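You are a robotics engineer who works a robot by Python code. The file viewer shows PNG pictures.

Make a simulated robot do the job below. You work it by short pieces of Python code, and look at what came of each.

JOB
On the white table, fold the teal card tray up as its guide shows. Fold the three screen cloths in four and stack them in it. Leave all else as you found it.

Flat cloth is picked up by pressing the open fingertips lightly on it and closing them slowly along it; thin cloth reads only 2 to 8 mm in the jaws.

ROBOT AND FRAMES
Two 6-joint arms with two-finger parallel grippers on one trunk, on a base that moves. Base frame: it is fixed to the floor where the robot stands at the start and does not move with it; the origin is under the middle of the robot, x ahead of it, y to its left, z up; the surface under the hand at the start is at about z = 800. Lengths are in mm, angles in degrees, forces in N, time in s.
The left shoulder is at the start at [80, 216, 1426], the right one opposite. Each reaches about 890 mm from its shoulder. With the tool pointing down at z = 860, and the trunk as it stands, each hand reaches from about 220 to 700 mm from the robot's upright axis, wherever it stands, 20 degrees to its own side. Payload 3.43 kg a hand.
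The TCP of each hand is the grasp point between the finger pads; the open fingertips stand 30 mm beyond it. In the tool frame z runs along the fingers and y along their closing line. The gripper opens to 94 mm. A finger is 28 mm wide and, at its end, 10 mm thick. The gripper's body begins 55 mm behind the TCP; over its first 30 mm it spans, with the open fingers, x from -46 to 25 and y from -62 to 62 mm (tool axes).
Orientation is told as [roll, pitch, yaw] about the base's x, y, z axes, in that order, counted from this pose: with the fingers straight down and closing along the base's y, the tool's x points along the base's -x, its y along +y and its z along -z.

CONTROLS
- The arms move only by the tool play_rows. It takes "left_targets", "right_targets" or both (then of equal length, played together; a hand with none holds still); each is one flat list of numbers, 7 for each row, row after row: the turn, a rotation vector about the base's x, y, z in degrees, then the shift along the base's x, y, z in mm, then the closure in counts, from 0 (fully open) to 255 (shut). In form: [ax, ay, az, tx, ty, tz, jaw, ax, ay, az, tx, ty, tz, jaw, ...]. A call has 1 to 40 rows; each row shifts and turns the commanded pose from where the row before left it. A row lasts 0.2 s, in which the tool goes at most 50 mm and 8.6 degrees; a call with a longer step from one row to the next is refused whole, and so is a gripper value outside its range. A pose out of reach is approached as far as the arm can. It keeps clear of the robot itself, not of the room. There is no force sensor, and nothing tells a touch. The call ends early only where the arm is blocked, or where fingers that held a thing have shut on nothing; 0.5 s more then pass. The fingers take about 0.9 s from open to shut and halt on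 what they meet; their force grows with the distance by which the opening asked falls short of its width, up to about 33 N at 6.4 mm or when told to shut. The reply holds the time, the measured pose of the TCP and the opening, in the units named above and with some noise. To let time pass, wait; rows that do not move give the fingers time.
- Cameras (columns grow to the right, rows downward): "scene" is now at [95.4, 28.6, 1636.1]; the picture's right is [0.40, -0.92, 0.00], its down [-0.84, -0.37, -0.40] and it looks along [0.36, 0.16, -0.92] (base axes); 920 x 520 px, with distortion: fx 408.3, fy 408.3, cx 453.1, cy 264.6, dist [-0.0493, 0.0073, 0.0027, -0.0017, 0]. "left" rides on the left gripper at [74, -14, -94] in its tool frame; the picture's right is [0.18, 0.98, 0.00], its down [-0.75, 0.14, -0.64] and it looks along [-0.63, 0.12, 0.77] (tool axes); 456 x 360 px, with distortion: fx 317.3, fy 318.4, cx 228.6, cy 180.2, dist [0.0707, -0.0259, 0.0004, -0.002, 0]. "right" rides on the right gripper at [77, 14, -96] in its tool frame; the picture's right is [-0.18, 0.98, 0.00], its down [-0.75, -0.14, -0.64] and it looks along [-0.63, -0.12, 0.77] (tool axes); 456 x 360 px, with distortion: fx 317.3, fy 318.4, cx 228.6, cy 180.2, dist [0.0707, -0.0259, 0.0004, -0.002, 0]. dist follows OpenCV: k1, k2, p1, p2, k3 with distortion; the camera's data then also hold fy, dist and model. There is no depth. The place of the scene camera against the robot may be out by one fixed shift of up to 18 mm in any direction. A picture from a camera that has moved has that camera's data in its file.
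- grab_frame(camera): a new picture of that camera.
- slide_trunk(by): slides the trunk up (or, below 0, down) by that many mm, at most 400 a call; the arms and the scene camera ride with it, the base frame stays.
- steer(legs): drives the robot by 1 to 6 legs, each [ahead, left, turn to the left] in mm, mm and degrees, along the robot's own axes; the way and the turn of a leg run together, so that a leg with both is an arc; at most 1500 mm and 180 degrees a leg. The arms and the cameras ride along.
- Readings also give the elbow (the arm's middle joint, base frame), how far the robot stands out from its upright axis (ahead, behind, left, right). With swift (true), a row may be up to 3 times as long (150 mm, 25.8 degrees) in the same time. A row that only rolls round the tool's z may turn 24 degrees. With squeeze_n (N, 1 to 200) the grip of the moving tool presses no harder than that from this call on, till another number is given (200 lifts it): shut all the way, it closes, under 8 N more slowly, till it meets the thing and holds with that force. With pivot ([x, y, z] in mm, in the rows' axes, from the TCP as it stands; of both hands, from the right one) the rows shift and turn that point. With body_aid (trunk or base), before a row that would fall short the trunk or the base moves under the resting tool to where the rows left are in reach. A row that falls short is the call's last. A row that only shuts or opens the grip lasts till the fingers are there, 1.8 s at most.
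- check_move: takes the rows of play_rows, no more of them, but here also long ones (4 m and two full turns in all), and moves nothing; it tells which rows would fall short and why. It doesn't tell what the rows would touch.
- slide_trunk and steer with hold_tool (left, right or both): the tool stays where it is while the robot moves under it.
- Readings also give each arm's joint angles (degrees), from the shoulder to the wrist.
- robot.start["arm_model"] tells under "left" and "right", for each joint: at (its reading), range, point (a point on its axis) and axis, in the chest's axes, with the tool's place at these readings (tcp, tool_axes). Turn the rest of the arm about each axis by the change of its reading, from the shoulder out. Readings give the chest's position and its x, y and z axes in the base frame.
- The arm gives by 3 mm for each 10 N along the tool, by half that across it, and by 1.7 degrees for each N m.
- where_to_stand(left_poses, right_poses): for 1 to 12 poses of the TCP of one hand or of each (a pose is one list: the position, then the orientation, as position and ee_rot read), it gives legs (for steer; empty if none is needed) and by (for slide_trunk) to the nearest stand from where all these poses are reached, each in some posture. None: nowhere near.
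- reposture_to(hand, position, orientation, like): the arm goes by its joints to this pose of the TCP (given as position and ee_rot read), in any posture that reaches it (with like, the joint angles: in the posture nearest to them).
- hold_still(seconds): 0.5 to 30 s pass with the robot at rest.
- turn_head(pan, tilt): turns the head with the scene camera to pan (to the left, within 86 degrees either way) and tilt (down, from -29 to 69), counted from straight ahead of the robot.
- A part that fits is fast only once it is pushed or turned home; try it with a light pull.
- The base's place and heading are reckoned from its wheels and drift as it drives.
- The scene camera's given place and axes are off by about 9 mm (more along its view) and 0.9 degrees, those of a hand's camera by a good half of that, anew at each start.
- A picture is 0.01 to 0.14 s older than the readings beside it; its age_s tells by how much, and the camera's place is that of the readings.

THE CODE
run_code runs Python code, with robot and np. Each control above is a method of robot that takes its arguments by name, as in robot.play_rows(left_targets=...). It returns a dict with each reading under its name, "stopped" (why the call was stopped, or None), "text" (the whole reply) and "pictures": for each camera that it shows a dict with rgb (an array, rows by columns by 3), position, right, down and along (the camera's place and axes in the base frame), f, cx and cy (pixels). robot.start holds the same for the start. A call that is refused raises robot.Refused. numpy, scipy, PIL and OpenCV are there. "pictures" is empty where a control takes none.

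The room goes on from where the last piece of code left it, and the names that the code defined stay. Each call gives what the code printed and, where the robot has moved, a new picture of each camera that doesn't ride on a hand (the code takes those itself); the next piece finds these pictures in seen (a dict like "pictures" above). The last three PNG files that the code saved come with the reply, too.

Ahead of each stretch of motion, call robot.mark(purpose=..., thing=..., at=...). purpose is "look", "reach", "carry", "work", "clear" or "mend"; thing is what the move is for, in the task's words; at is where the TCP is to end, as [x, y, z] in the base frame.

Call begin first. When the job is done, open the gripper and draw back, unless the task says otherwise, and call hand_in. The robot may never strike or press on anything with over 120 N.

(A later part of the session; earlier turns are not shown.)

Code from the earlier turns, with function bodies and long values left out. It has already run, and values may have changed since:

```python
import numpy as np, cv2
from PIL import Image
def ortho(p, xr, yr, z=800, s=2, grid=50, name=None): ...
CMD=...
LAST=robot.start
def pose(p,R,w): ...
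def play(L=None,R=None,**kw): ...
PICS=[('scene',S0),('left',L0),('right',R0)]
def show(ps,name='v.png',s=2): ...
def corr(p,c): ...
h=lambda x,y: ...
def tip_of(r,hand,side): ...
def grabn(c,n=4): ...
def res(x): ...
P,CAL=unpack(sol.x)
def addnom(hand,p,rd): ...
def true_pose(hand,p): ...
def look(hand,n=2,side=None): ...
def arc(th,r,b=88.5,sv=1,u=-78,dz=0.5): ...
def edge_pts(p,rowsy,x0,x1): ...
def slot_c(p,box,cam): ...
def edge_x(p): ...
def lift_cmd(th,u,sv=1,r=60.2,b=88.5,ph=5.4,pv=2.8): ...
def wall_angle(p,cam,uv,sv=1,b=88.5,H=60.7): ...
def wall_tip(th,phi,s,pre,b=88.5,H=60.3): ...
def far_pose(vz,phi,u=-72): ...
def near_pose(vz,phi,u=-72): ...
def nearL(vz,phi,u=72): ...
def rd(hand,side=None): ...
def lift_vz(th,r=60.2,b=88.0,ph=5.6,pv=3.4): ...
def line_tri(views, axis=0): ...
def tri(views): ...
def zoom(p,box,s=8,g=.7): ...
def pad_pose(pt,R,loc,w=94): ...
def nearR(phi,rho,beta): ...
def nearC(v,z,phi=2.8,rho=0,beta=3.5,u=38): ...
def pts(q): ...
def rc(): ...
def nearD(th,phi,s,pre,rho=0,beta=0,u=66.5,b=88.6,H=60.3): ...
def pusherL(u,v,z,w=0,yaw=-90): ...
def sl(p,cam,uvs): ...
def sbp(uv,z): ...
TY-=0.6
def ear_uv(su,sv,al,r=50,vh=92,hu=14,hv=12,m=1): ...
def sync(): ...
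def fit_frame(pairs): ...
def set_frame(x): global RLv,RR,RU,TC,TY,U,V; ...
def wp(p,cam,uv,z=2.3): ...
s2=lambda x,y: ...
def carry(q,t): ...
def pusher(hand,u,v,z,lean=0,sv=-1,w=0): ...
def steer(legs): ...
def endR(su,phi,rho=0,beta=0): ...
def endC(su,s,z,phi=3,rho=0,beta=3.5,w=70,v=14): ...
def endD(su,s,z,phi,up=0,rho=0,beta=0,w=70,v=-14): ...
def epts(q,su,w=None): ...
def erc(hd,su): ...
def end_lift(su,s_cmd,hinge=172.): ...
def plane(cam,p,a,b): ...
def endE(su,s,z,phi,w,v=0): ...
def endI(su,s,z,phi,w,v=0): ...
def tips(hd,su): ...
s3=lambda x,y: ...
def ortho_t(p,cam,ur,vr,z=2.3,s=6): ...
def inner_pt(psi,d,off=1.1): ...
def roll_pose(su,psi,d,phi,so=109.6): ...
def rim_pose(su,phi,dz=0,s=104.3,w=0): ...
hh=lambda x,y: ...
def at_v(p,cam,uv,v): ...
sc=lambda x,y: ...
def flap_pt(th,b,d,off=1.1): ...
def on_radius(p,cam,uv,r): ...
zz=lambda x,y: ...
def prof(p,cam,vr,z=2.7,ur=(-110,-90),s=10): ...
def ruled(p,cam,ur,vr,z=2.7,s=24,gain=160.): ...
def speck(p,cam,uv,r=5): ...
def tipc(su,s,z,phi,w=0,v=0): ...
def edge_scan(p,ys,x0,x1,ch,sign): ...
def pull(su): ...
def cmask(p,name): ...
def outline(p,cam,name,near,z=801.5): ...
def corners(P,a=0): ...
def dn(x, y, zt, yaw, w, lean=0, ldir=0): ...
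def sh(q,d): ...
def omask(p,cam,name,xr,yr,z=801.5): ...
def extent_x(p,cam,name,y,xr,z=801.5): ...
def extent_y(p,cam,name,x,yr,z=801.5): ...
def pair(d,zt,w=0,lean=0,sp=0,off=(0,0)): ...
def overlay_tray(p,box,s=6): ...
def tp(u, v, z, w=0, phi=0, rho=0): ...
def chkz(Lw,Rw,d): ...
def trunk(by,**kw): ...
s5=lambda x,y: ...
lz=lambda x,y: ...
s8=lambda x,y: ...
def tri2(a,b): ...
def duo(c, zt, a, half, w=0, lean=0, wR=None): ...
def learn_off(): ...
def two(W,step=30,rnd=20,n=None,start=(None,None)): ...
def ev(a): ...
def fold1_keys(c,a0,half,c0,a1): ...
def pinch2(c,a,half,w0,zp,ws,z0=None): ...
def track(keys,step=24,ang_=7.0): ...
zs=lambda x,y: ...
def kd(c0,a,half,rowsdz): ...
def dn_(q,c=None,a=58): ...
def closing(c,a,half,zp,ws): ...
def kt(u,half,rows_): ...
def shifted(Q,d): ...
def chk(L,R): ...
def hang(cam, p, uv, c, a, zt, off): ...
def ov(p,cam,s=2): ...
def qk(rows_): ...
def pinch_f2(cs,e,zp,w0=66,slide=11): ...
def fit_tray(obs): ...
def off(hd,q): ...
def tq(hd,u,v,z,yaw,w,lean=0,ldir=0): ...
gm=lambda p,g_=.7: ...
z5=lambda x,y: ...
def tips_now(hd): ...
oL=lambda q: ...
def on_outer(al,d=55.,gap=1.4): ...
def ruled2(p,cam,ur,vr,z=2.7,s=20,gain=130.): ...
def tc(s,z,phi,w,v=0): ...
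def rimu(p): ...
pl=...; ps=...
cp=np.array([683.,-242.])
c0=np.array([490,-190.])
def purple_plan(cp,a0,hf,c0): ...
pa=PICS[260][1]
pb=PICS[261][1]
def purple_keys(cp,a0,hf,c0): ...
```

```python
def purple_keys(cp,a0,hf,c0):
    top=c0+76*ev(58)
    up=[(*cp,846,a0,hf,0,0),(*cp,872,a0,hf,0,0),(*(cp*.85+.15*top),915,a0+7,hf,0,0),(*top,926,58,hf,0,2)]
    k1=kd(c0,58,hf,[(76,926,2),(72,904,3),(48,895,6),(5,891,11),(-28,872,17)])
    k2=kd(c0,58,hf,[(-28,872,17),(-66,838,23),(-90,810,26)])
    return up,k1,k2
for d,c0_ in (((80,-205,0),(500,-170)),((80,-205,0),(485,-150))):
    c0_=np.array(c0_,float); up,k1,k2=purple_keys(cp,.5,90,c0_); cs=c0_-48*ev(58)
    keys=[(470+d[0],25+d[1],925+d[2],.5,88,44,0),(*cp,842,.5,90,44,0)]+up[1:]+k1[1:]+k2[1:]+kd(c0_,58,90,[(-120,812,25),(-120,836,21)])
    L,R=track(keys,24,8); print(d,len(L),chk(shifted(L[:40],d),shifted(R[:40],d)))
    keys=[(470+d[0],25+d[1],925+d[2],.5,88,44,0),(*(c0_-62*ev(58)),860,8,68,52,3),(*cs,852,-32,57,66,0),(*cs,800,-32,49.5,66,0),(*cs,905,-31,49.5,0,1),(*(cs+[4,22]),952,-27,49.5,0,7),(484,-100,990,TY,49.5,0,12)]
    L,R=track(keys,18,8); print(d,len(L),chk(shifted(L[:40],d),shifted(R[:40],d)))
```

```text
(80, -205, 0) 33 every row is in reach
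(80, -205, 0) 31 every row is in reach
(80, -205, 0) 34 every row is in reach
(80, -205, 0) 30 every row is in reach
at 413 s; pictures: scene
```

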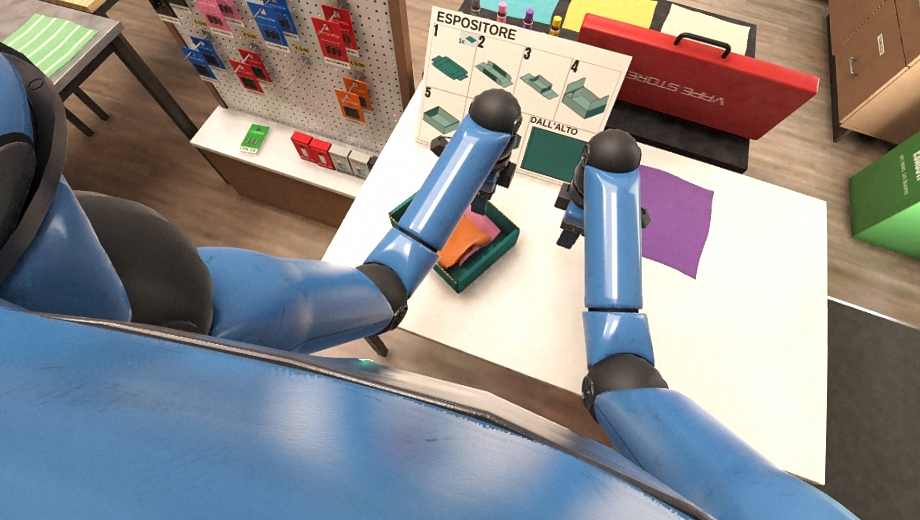

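```python
psB=ps
robot.mark(purpose='reach',thing='purple screen cloth',at=[683.,-152.,878.])
r=steer([[80,-205,0]])
ps=grabn('scene',4); pl=grabn('left',2); pr=grabn('right',2)
show([gm(pl),gm(pr)],'h.png',2)
o=ortho(corr(ps,CAL['scene']),(150,900),(-680,330),801,1.2,50,'o.png')
```

```text
t 415.0 stopped: None
  left [550.1 -95.2 955.1] [0.0, 0.1, -89.6] w 43.9 err [ 0.5  0.2 -1.4] aerr 0.4
  right [ 550.  -271.8  953.4] [-0.1, 0.0, 90.4] w 44.3 err [-0.1 -0.3 -1.3] aerr 0.2
[21.4, -227.5, -1.0]
at 415 s; pictures: scene, h.png, o.png
```

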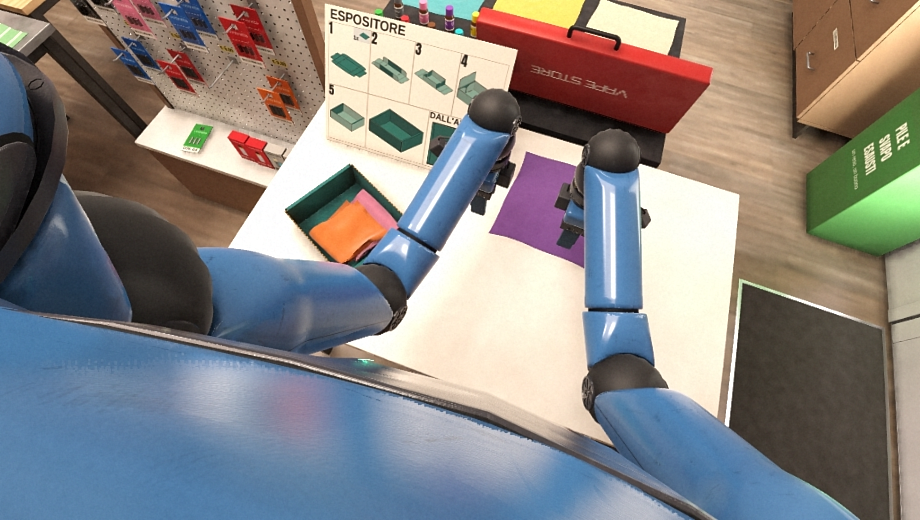

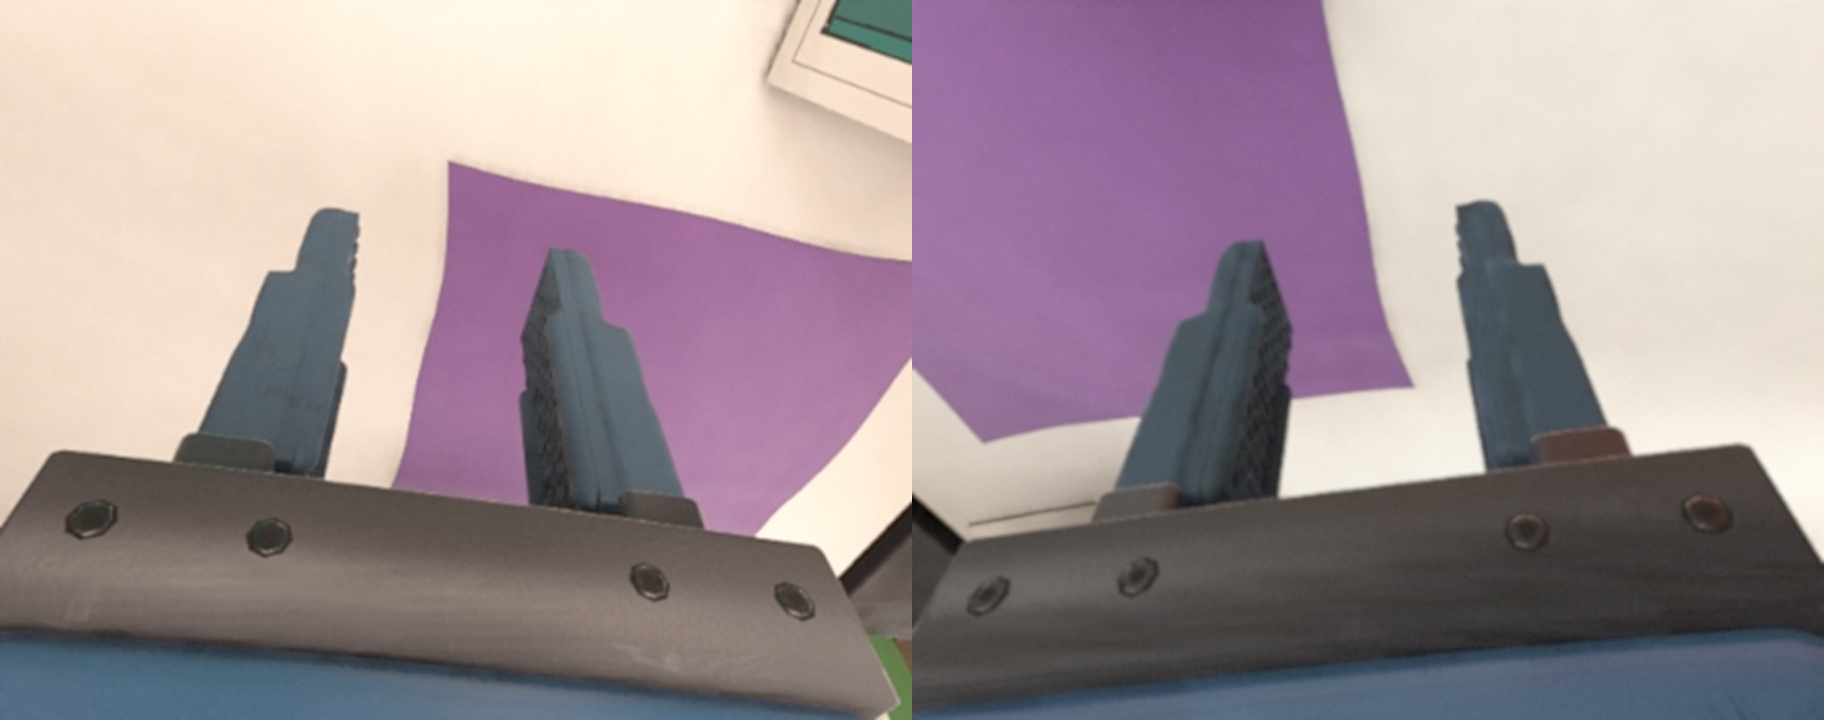

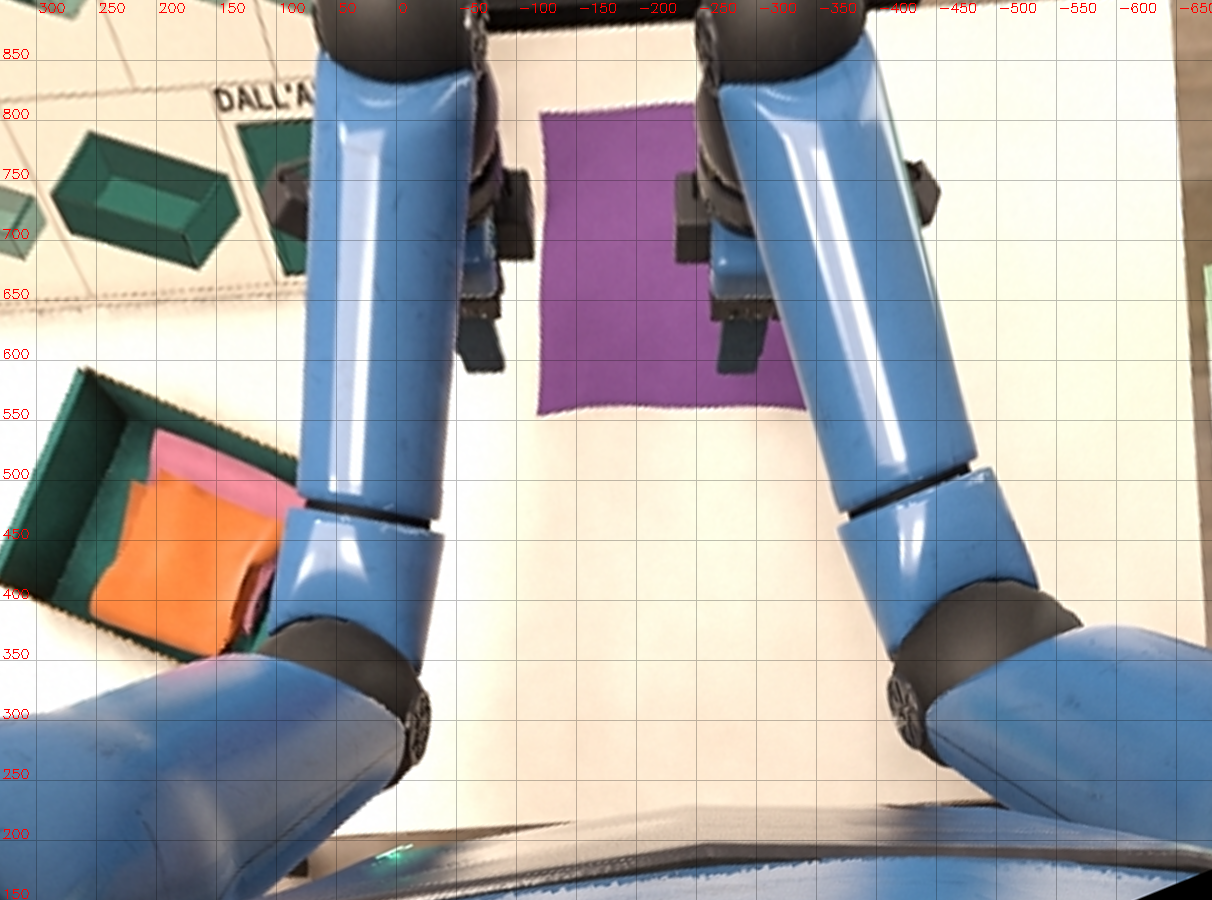

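```python
Gt=tri([('scene',psB,(631.5,56)),('scene',ps,(517.5,48.5))]); Gb=wp(pl,'left',h(768,82),.4); print(Gt.round(),Gb.round())
for z in (900,925,950,1000): print(z,(Gb+(Gt-Gb)*(z-800)/(Gt[2]-800)).round())
print(wp(pl,'left',h(448,160),1.4).round(1),wp(pr,'right',hh(1414,387),1.4).round(1),wp(pr,'right',hh(984,443),1.4).round(1),wp(pl,'left',h(730,221),1.4).round(1))
for y in (-156,-200): print(y,extent_x(ps,'scene','purple',y,(520,840)))
psA=[p for c,p in PICS if c=='scene' and abs(p['position'][1]+270)<12][-1]
for p in [q for c,q in PICS if c=='scene'][-22:]:
    try: print(p['position'].round(),extent_x(p,'scene','purple',-156,(520,840)),extent_x(p,'scene','purple',-336,(520,840)),extent_y(p,'scene','purple',685,(-400,-90)))
    except Exception as e: pass
```

```text
[ 813.  -51. 1070.] [667. -65. 800.]
900 [721. -60. 900.]
925 [735. -59. 925.]
950 [748. -57. 950.]
1000 [ 775.  -55. 1000.]
[ 552.4 -118.7  801.4] [ 553.1 -119.8  801.4] [ 802.8 -120.8  801.4] [ 680.2 -121.3  801.4]
-156 (np.float64(561.8), np.float64(805.2))
-200 (np.float64(563.2), np.float64(809.2))
[  39. -269. 1636.] (np.float64(712.2), np.float64(804.2)) (np.float64(560.2), np.float64(808.2)) (np.float64(-371.2), np.float64(-174.8))
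[  40.   11. 1636.] (np.float64(562.8), np.float64(806.8)) (np.float64(562.2), np.float64(809.2)) (np.float64(-376.2), np.float64(-121.8))
[  39.   12. 1636.] (np.float64(562.8), np.float64(807.2)) (np.float64(562.2), np.float64(809.2)) (np.float64(-376.2), np.float64(-122.2))
[  41.   11. 1636.] (np.float64(585.2), np.float64(806.8)) (np.float64(562.2), np.float64(809.2)) (np.float64(-376.2), np.float64(-121.8))
[  38. -276. 1636.] (np.float64(561.8), np.float64(804.8)) (np.float64(559.8), np.float64(806.8)) (np.float64(-373.2), np.float64(-120.8))
[  39. -270. 1636.] (np.float64(578.8), np.float64(626.2)) (np.float64(707.2), np.float64(807.2)) (np.float64(-373.2), np.float64(-348.2))
[  39. -271. 1636.] (np.float64(578.8), np.float64(626.8)) (np.float64(707.8), np.float64(807.2)) (np.float64(-373.2), np.float64(-348.8))
[  38. -271. 1636.] (np.float64(561.8), np.float64(804.2)) (np.float64(559.8), np.float64(807.2)) (np.float64(-373.2), np.float64(-120.8))
[  38. -271. 1636.] (np.float64(561.8), np.float64(804.2)) (np.float64(559.8), np.float64(806.8)) (np.float64(-373.2), np.float64(-121.2))
[  39. -271. 1636.] (np.float64(561.8), np.float64(804.8)) (np.float64(559.8), np.float64(806.8)) (np.float64(-373.2), np.float64(-120.8))
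[  38. -271. 1636.] (np.float64(676.8), np.float64(804.8)) (np.float64(569.2), np.float64(807.2)) (np.float64(-373.2), np.float64(-120.8))
[  41.   -2. 1636.] (np.float64(561.8), np.float64(806.8)) (np.float64(562.2), np.float64(808.2)) (np.float64(-378.2), np.float64(-124.2))
[  41.    2. 1636.] (np.float64(561.8), np.float64(807.2)) (np.float64(562.2), np.float64(808.8)) (np.float64(-377.8), np.float64(-124.2))
[  41.    2. 1636.] (np.float64(561.8), np.float64(806.8)) (np.float64(562.2), np.float64(808.8)) (np.float64(-377.8), np.float64(-124.2))
[  41.    3. 1636.] (np.float64(561.8), np.float64(807.2)) (np.float64(562.2), np.float64(808.8)) (np.float64(-377.8), np.float64(-124.2))
[  40.    2. 1636.] (np.float64(561.8), np.float64(806.8)) (np.float64(562.2), np.float64(808.8)) (np.float64(-377.8), np.float64(-124.2))
[  40.    2. 1636.] (np.float64(561.8), np.float64(806.2)) (np.float64(562.2), np.float64(808.2)) (np.float64(-377.8), np.float64(-124.2))
[3.800e+01 1.000e+00 1.636e+03] (np.float64(562.2), np.float64(806.8)) (np.float64(562.2), np.float64(808.8)) (np.float64(-377.8), np.float64(-123.8))
[  40.    2. 1636.] (np.float64(561.8), np.float64(807.2)) (np.float64(562.2), np.float64(808.8)) (np.float64(-378.2), np.float64(-124.2))
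[  40.    2. 1636.] (np.float64(562.2), np.float64(806.8)) (np.float64(561.8), np.float64(808.8)) (np.float64(-377.8), np.float64(-124.2))
[ 121. -205. 1636.] (np.float64(561.8), np.float64(805.2)) (np.float64(560.2), np.float64(579.8)) (np.float64(-233.8), np.float64(-121.2))
at 415 s; pictures: none, as the robot has not moved
```

```python
cp=np.array([682.5,-247.5]); a0=.2; hf=91
r=trunk(-45); learn_off()
cur=(np.array(LAST['left_position'])+np.array(LAST['right_position']))/2
L,R=track([(cur[0],cur[1],cur[2]-30,.4,88,44,0),(650,-236,860,a0,hf,44,0),(*cp,836,a0,hf,44,0)],36)
L2,R2=qk([(*cp,z,a0,hf,44,0) for z in (820,808,802,798)])
t=chk(L+L2,R+R2); print(t)
if 'every row' in t:
    r=play(L,R)
    pl=grabn('left',3); pr=grabn('right',3); show([pl,pr],'h.png',2)
    for cam,p,ys in (('left',pl,(-165,-185)),('right',pr,(-330,-310))):
        for y in ys: print(cam,y,extent_x(p,cam,'purple',y,(530,830)))
    print(extent_y(pl,'left','purple',683,(-135,-100)),extent_y(pr,'right','purple',683,(-400,-362)))
```

```text
t 416.2 stopped: None
  left [549.7 -94.1 910.4] [0.0, 0.0, -89.6] w 43.9 err [ 0.1  1.3 -1.1] aerr 0.3
  right [ 549.3 -270.5  908.9] [-0.1, 0.1, 90.4] w 44.3 err [-0.8  1.  -0.8] aerr 0.3
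every row is in reach
t 417.8 stopped: None
  left [ 682.  -156.2  866.2] [-0.1, 0.0, -89.6] w 43.9 err [-0.1  1.6 -0.9] aerr 0.4
  right [ 683.5 -338.5  865.9] [-0.1, 0.1, 90.5] w 44.3 err [-0.1  1.  -0.9] aerr 0.6
left -165 (np.float64(561.8), np.float64(803.8))
left -185 (np.float64(561.2), np.float64(805.2))
right -330 (np.float64(562.2), np.float64(804.8))
right -310 (np.float64(561.2), np.float64(804.8))
(np.float64(-134.8), np.float64(-123.2)) (np.float64(-374.8), np.float64(-361.8))
at 418 s; pictures: scene, h.png
```

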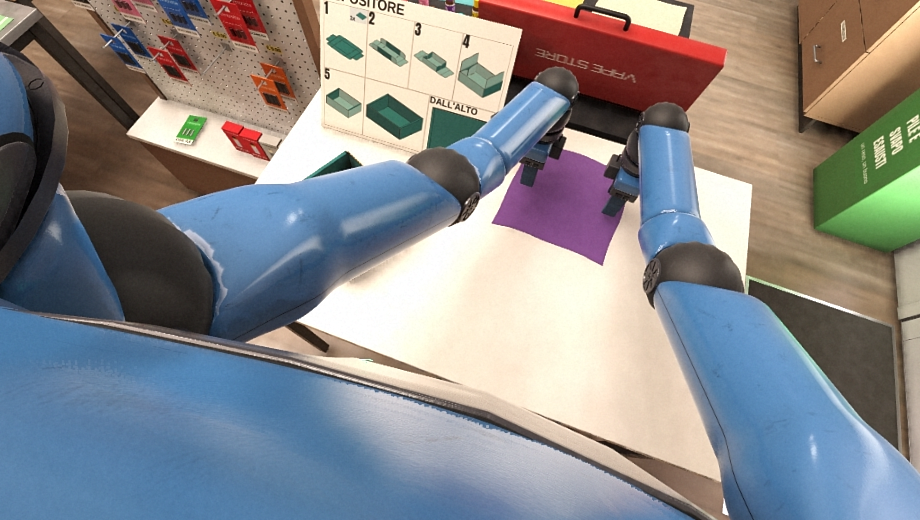

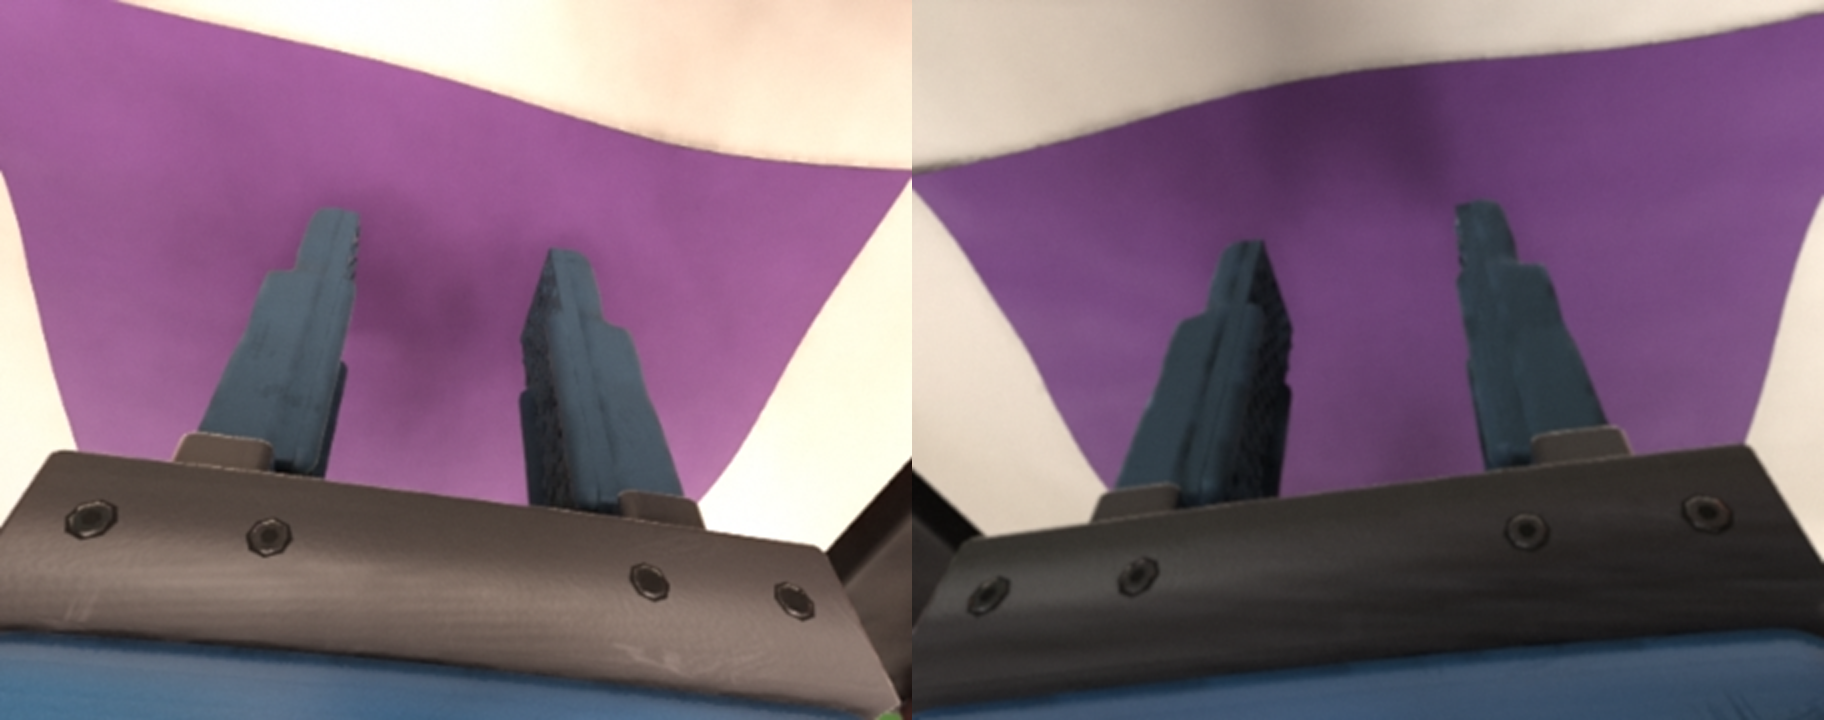

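```python
learn_off(); cp=np.array([684.,-249.])
L,R=qk([(*cp,z,a0,hf,44,0) for z in (826,812,804,799.2,799.2)])
Lc,Rc=closing(cp,a0,hf,799.2,[29,14,0])
robot.mark(purpose='reach',thing='purple screen cloth',at=[float(x) for x in L[-1]['p']])
r=play(L+Lc,R+Rc)
pl=grabn('left',1); pr=grabn('right',1); show([pl,pr],'h.png',2)
```

```text
t 419.9 stopped: None
  left [ 683.2 -158.6  833.5] [0.2, -0.1, -90.1] w 43.9 err [-0.6  1.   3.5] aerr 0.4
  right [ 682.7 -339.7  831.7] [-0.1, 0.1, 90.0] w 43.9 err [-1.7  1.3  1.7] aerr 0.6
at 420 s; pictures: scene, h.png
```

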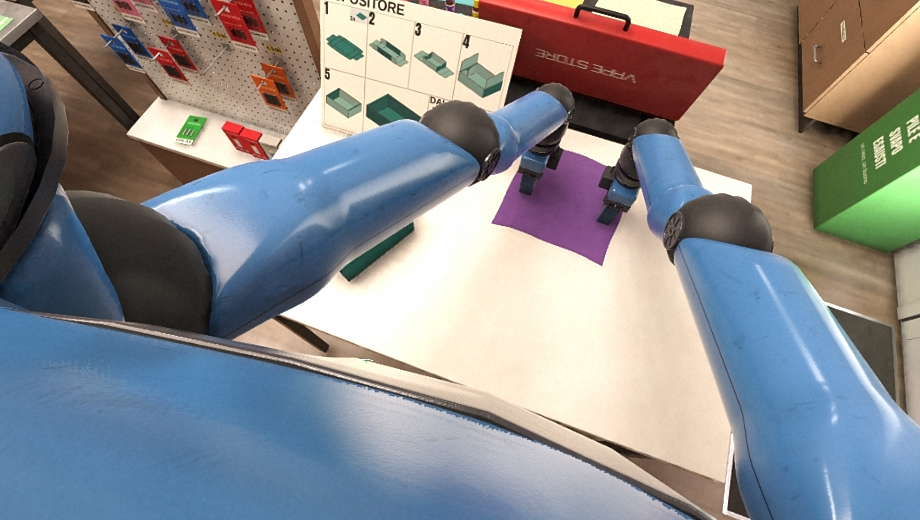

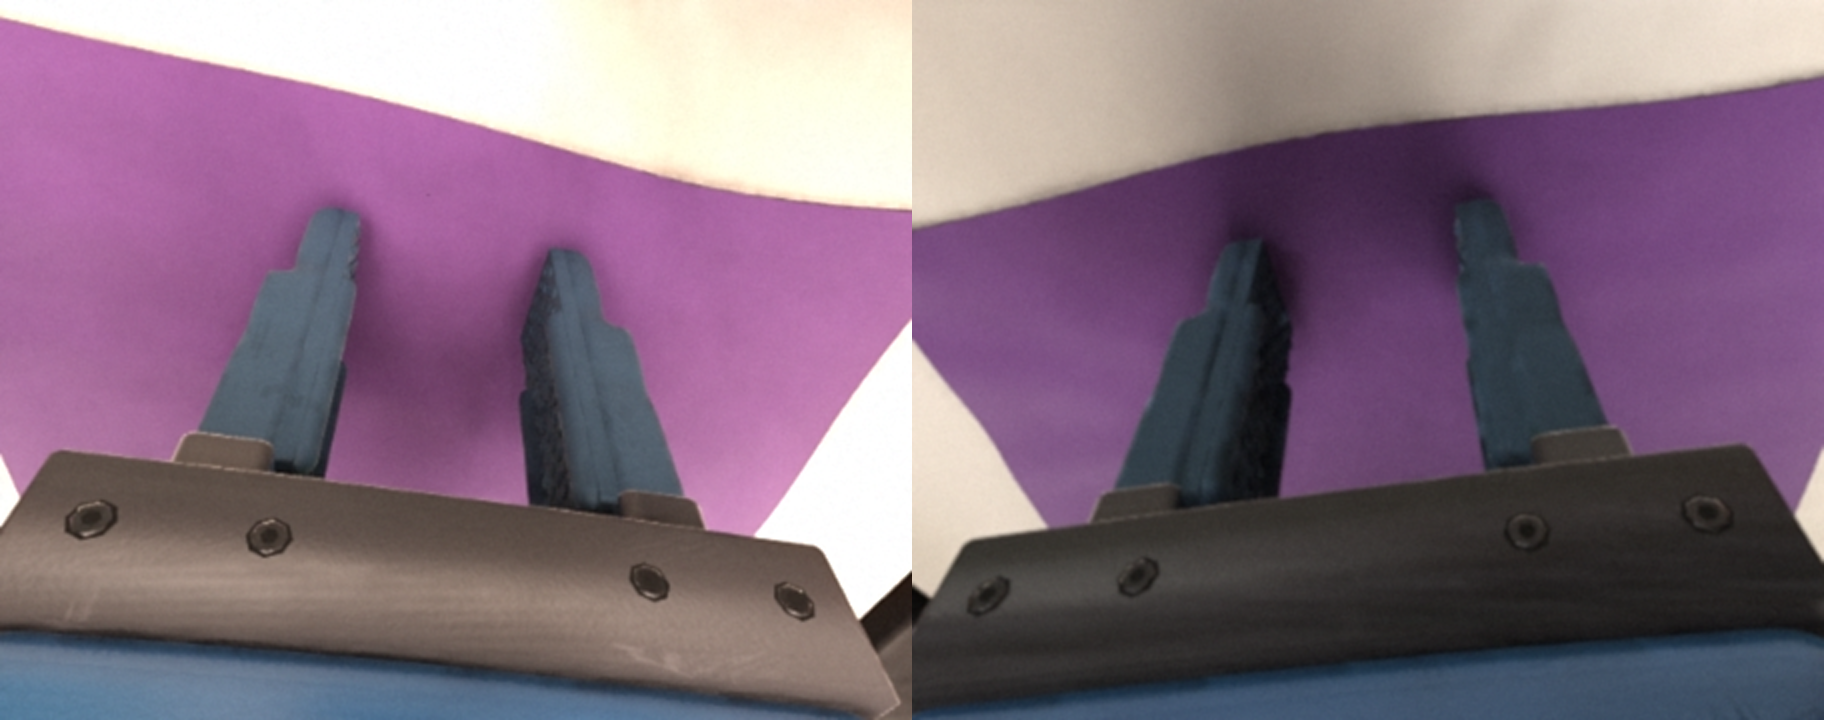

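```python
print(r['text']); print([k for k in r.keys()])
```

```text
time: 419.9
left_position: [683.2, -158.6, 833.5]
left_ee_rot: [0.2, -0.1, -90.1]
left_width: 43.9
left_joint angles: [-13.1, 54.1, 0.0, 12.6, 0.0, -66.5, -76.1]
left_elbow: [414.0, -92.0, 1198.0]
left hand out of reach, approached as far as the arm can: row 4 (row 4: the arm is stretched; short by 5.0 mm and 0.0 degrees)
right_position: [682.7, -339.7, 831.7]
right_ee_rot: [-0.1, 0.1, 90.0]
right_width: 43.9
right_joint angles: [-11.3, 54.3, 0.0, 11.8, -0.1, -66.0, -79.5]
right_elbow: [412.0, -389.0, 1199.0]
left joints allow a turn about the tool's z of: [90.0, -240.0]
right joints allow a turn about the tool's z of: [0.0, 0.0]
trunk travel left (down, up): [-712.0, 128.0]
robot x, y, heading: [21.3, -227.2, -1.0]
stands out: [710.0, 390.0, 350.0, 360.0]
chest position: [24.3, -230.1, 1380.7]
chest axes: [[0.9999, -0.0153, 0.0001], [0.0153, 0.9999, 0.0], [-0.0001, 0.0, 1.0]]
head pan, tilt: [23.6, 66.6]
['stopped', 'text', 'time', 'left_position', 'left_ee_rot', 'left_width', 'left_joint angles', 'left_elbow', 'left hand out of reach, approached as far as the arm can', 'right_position', 'right_ee_rot', 'right_width', 'right_joint angles', 'right_elbow', "left joints allow a turn about the tool's z of", "right joints allow a turn about the tool's z of", 'trunk travel left (down, up)', 'robot x, y, heading', 'stands out', 'chest position', 'chest axes', 'head pan, tilt', 'pictures']
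at 420 s; pictures: none, as the robot has not moved
```

```python
CMD['left']=dict(L[3]); CMD['right']=dict(R[3])
r=trunk(-20,hold_tool='both'); print(r['text'][:700])
```

```text
t 420.3 stopped: None
  left [ 683.2 -158.5  833.5] [0.2, -0.1, -90.1] w 43.9 err [-0.6  1.1  3.4] aerr 0.4
  right [ 682.7 -339.7  831.7] [-0.1, 0.1, 90.0] w 43.9 err [-1.7  1.3  1.6] aerr 0.6
time: 420.3
left_position: [683.2, -158.5, 833.5]
left_ee_rot: [0.2, -0.1, -90.1]
left_width: 43.9
left_joint angles: [-13.1, 54.1, 0.0, 12.6, 0.0, -66.5, -76.1]
left_elbow: [414.0, -92.0, 1198.0]
right_position: [682.7, -339.7, 831.7]
right_ee_rot: [-0.1, 0.1, 90.0]
right_width: 43.9
right_joint angles: [-11.3, 54.3, 0.0, 11.8, -0.1, -66.0, -79.5]
right_elbow: [412.0, -389.0, 1199.0]
right hand out of reach, approached as far as the arm can: row 1
trunk travel left (down, up): [-712.0, 128.0]
robot x, y, heading: [21.3, -227.2, -1.0]
stands out: [710.0, 390.0, 350.0, 360.0]
chest position: [24.3, -230.0, 1380.7]
chest axes: [[0.9999, -0.0153, 0.0001], [0.0153, 0.9999, 0.0], [-0.0001, 0.0, 1
at 420 s; pictures: scene
```

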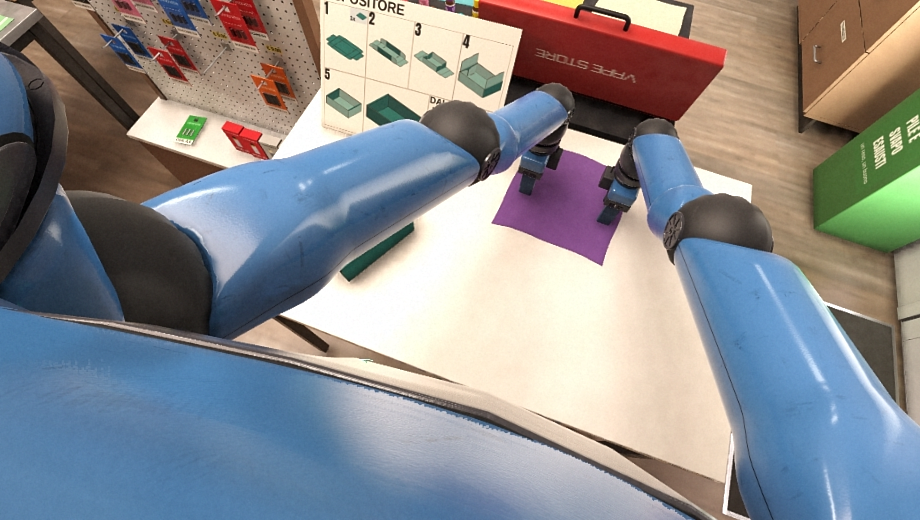

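```python
sync()
robot.mark(purpose='mend',thing='purple screen cloth',at=[float(x) for x in CMD['left']['p']+[0,0,5]])
up_=lambda hd,z:pose(CMD[hd]['p']+[0,0,z],CMD[hd]['R'],44)
r=play([up_('left',9),up_('left',19)],[up_('right',10),up_('right',21)])
print([k for k in r if 'reach' in k])
if min(r['left_position'][2],r['right_position'][2])>848:
    r=trunk(-15); learn_off()
    L,R=qk([(*cp,z,a0,hf,44,0) for z in (803,799.2,799.2)])
    print(chk(L,R))
```

```text
t 421.2 stopped: None
  left [ 683.1 -158.7  852.7] [0.0, 0.0, -90.1] w 43.9 err [-0.1 -0.2  0.2] aerr 0.2
  right [ 680.9 -340.7  851.5] [-0.1, 0.1, 90.0] w 44.3 err [-1.8 -1.  -1.2] aerr 0.0
[]
t 422.1 stopped: None
  left [ 683.5 -158.4  837.7] [0.0, 0.0, -90.1] w 43.9 err [0.3 0.1 0.2] aerr 0.2
  right [ 681.4 -339.9  836.5] [-0.1, 0.1, 90.0] w 44.3 err [-1.3 -0.2 -1.2] aerr 0.0
every row is in reach
at 422 s; pictures: scene
```

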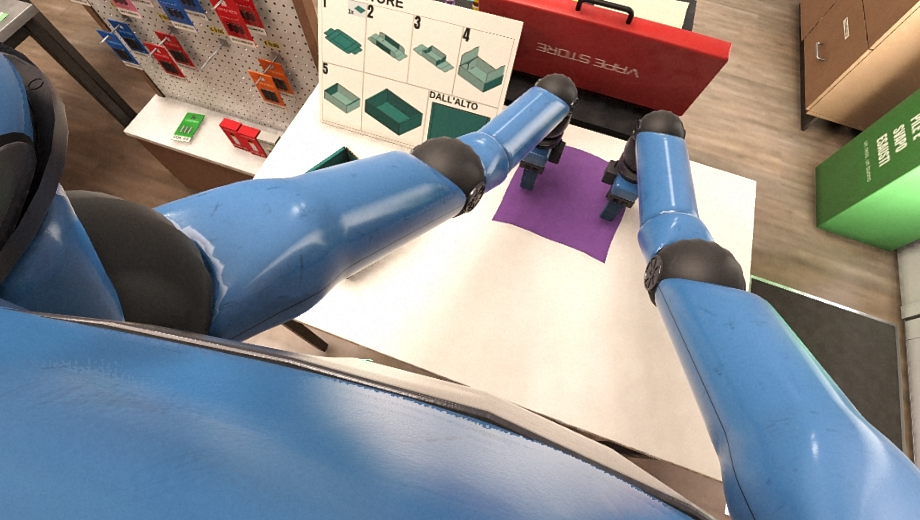

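```python
robot.mark(purpose='reach',thing='purple screen cloth',at=[float(x) for x in L[-1]['p']])
r=play(L,R); print([k for k in r if 'reach' in k])
if not [k for k in r if 'reach' in k]:
    Lc,Rc=closing(cp,a0,hf,799.2,[29,14,0])
    r=play(Lc,Rc); print([k for k in r if 'reach' in k])
pl=grabn('left',1); pr=grabn('right',1); show([pl,pr],'h.png',2)
```

```text
t 423.7 stopped: None
  left [ 683.3 -158.5  831.3] [0.3, 0.0, -89.5] w 33.8 err [-0.1 -0.4  2.3] aerr 0.3
  right [ 684.6 -340.   831.7] [0.0, -0.3, 90.0] w 43.9 err [-1.  -0.2  1.3] aerr 0.4
[]
t 427.0 stopped: None
  left [ 683.6 -158.7  831.3] [0.3, 0.2, -89.8] w 2.5 err [ 0.2 -0.6  2.4] aerr 0.3
  right [ 684.7 -339.9  831.8] [0.1, -0.3, 90.1] w 2.9 err [-0.9 -0.1  1.5] aerr 0.3
[]
at 427 s; pictures: scene, h.png
```

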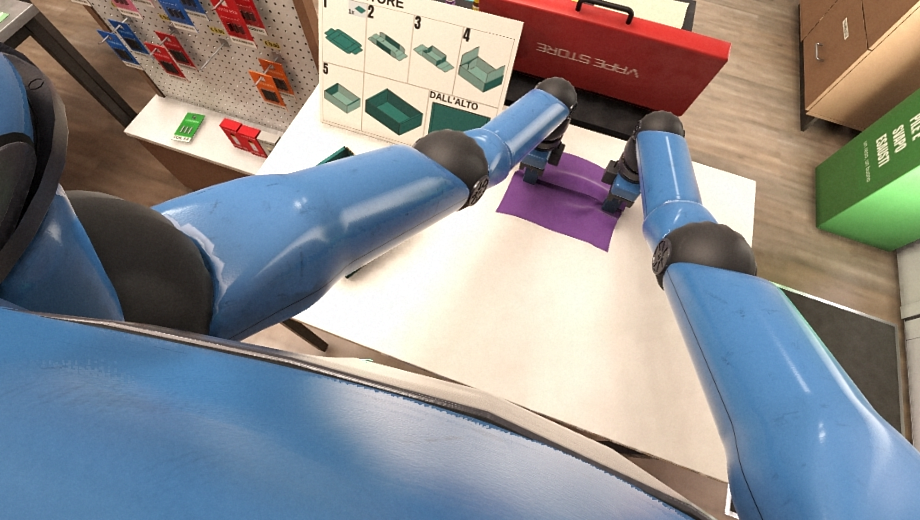

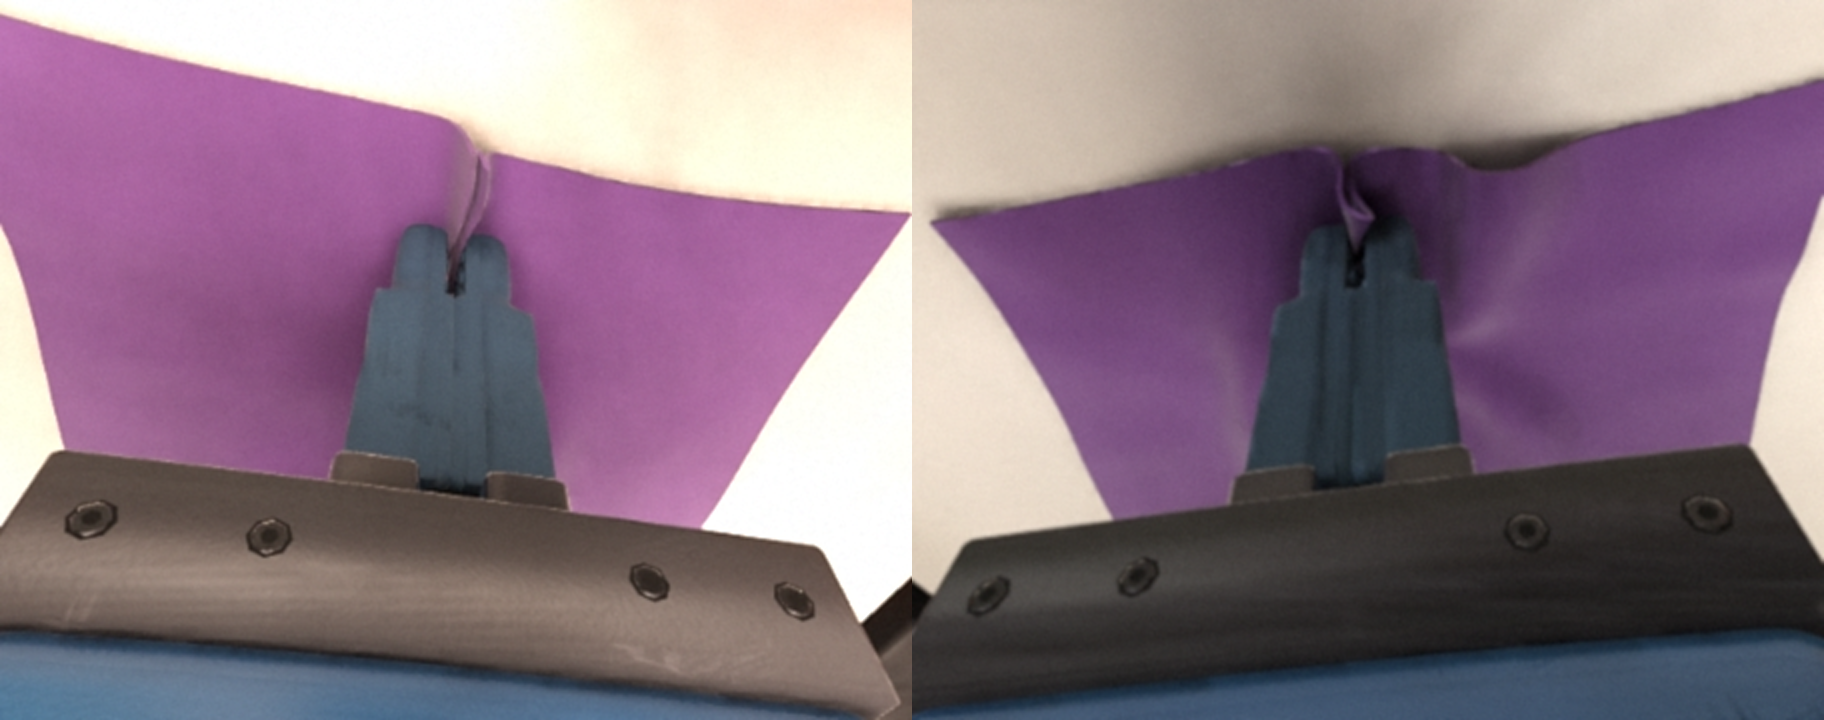

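```python
c0=np.array([495.,-165.])
up,k1,k2=purple_keys(cp,a0,hf,c0); up[0]=(*cp,860,a0,hf,0,0); up[1]=(*cp,880,a0,hf,0,0)
robot.mark(purpose='work',thing='purple screen cloth',at=[float(x) for x in duo(up[-1][:2],926,58,hf)[0]['p']])
r=trunk(60)
Lu,Ru=track(up,30,7); t=chk(Lu,Ru); print(t)
if 'every row' in t:
    r=play(Lu,Ru,squeeze_n=200); print([k for k in r if 'reach' in k])
    pl=grabn('left',1); pr=grabn('right',1); ps=grabn('scene',2); show([pl,pr],'h.png',2)
```

```text
t 428.4 stopped: None
  left [ 683.5 -158.7  888.2] [0.2, 0.2, -89.8] w 2.5 err [ 0.1 -0.6 -0.7] aerr 0.3
  right [ 684.8 -339.9  888.4] [0.2, -0.2, 90.1] w 2.9 err [-0.8 -0.1 -1.9] aerr 0.3
every row is in reach
t 431.3 stopped: None
  left [457.  -54.2 955.9] [2.2, 0.0, -31.8] w 2.5 err [-0.2 -0.9  0.1] aerr 0.3
  right [ 612.1 -149.9  955.9] [-1.7, -0.3, 147.8] w 2.9 err [-1.1 -0.4 -1.3] aerr 0.5
[]
at 432 s; pictures: scene, h.png
```

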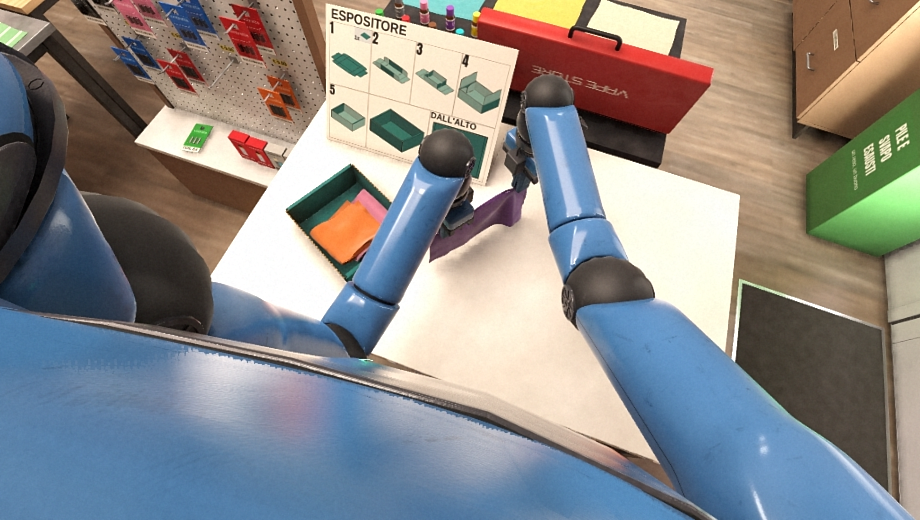

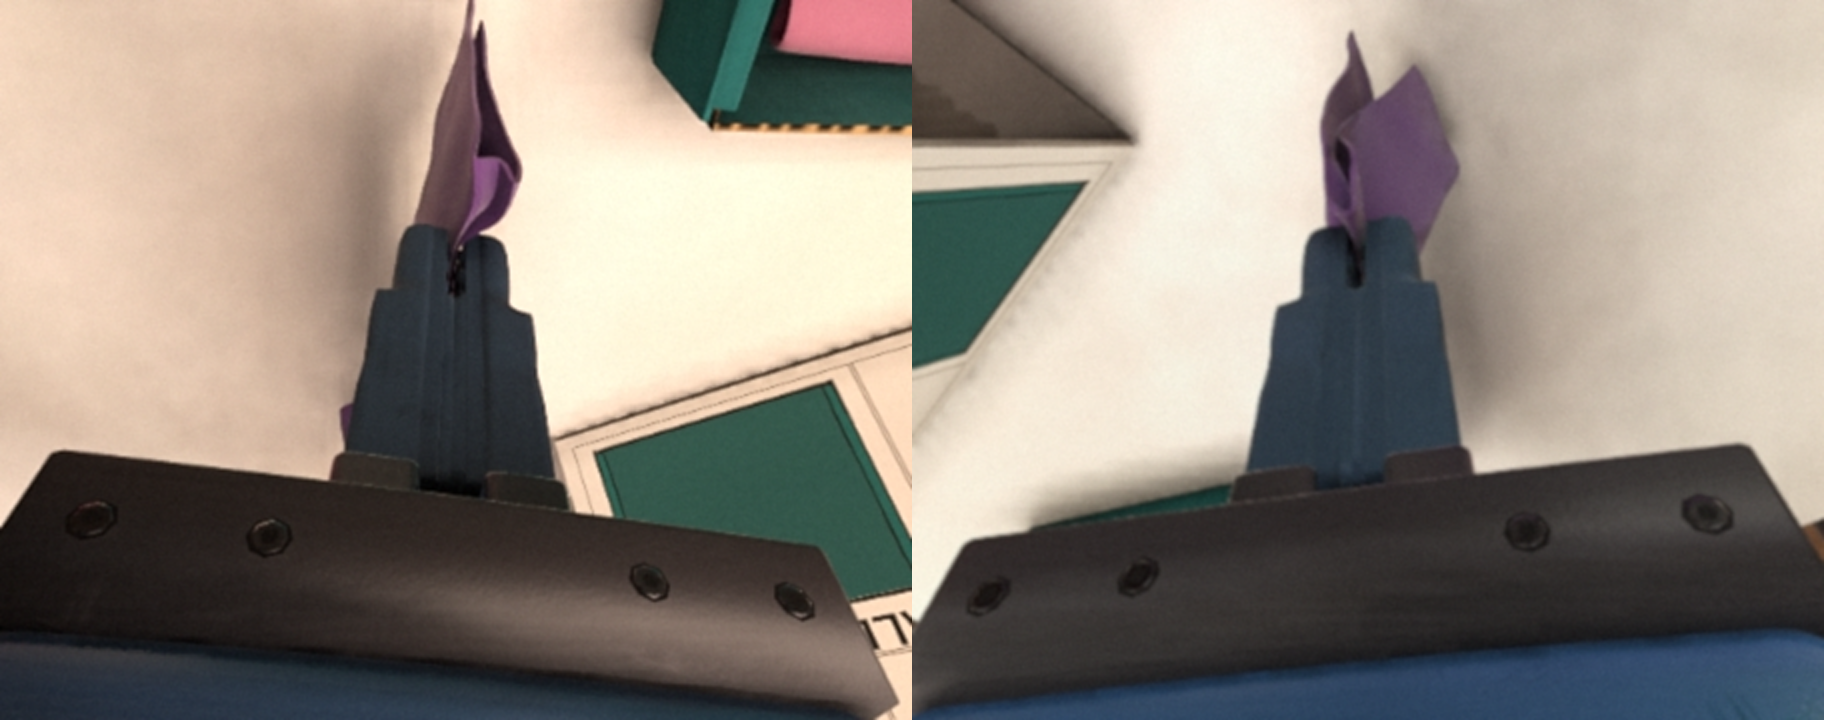

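```python
k12=kd(c0,58,hf,[(76,926,2),(72,904,3),(48,895,6),(5,891,11),(-30,872,17),(-70,838,23),(-93,811,26)])
L1,R1=track(k12,18)
relk=kd(c0,58,hf,[(-93,811,26),(-99,810,19),(-106,808.5,12),(-113,807.5,6),(-121,808,2),(-127,818,1)])
relk=[(*k_[:5],18,k_[6]) for k_ in relk]; Lr,Rr=qk(relk)
t=chk(L1+Lr,R1+Rr); print(t)
if 'every row' in t:
    robot.mark(purpose='work',thing='purple screen cloth',at=[float(x) for x in L1[-1]['p']])
    r=play(L1,R1); print([k for k in r if 'reach' in k])
    pl=grabn('left',2); pr=grabn('right',2); ps=grabn('scene',2); show([gm(pl),gm(pr)],'h.png',2)
```

```text
every row is in reach
t 435.2 stopped: None
  left [ 361.1 -207.3  837.9] [25.7, 0.0, -31.7] w 2.5 err [-0.2 -0.4  0.1] aerr 0.5
  right [ 515.8 -304.2  837.9] [-25.7, 0.0, 148.1] w 2.9 err [-1.4 -1.2 -1.3] aerr 0.3
[]
at 435 s; pictures: scene, h.png
```

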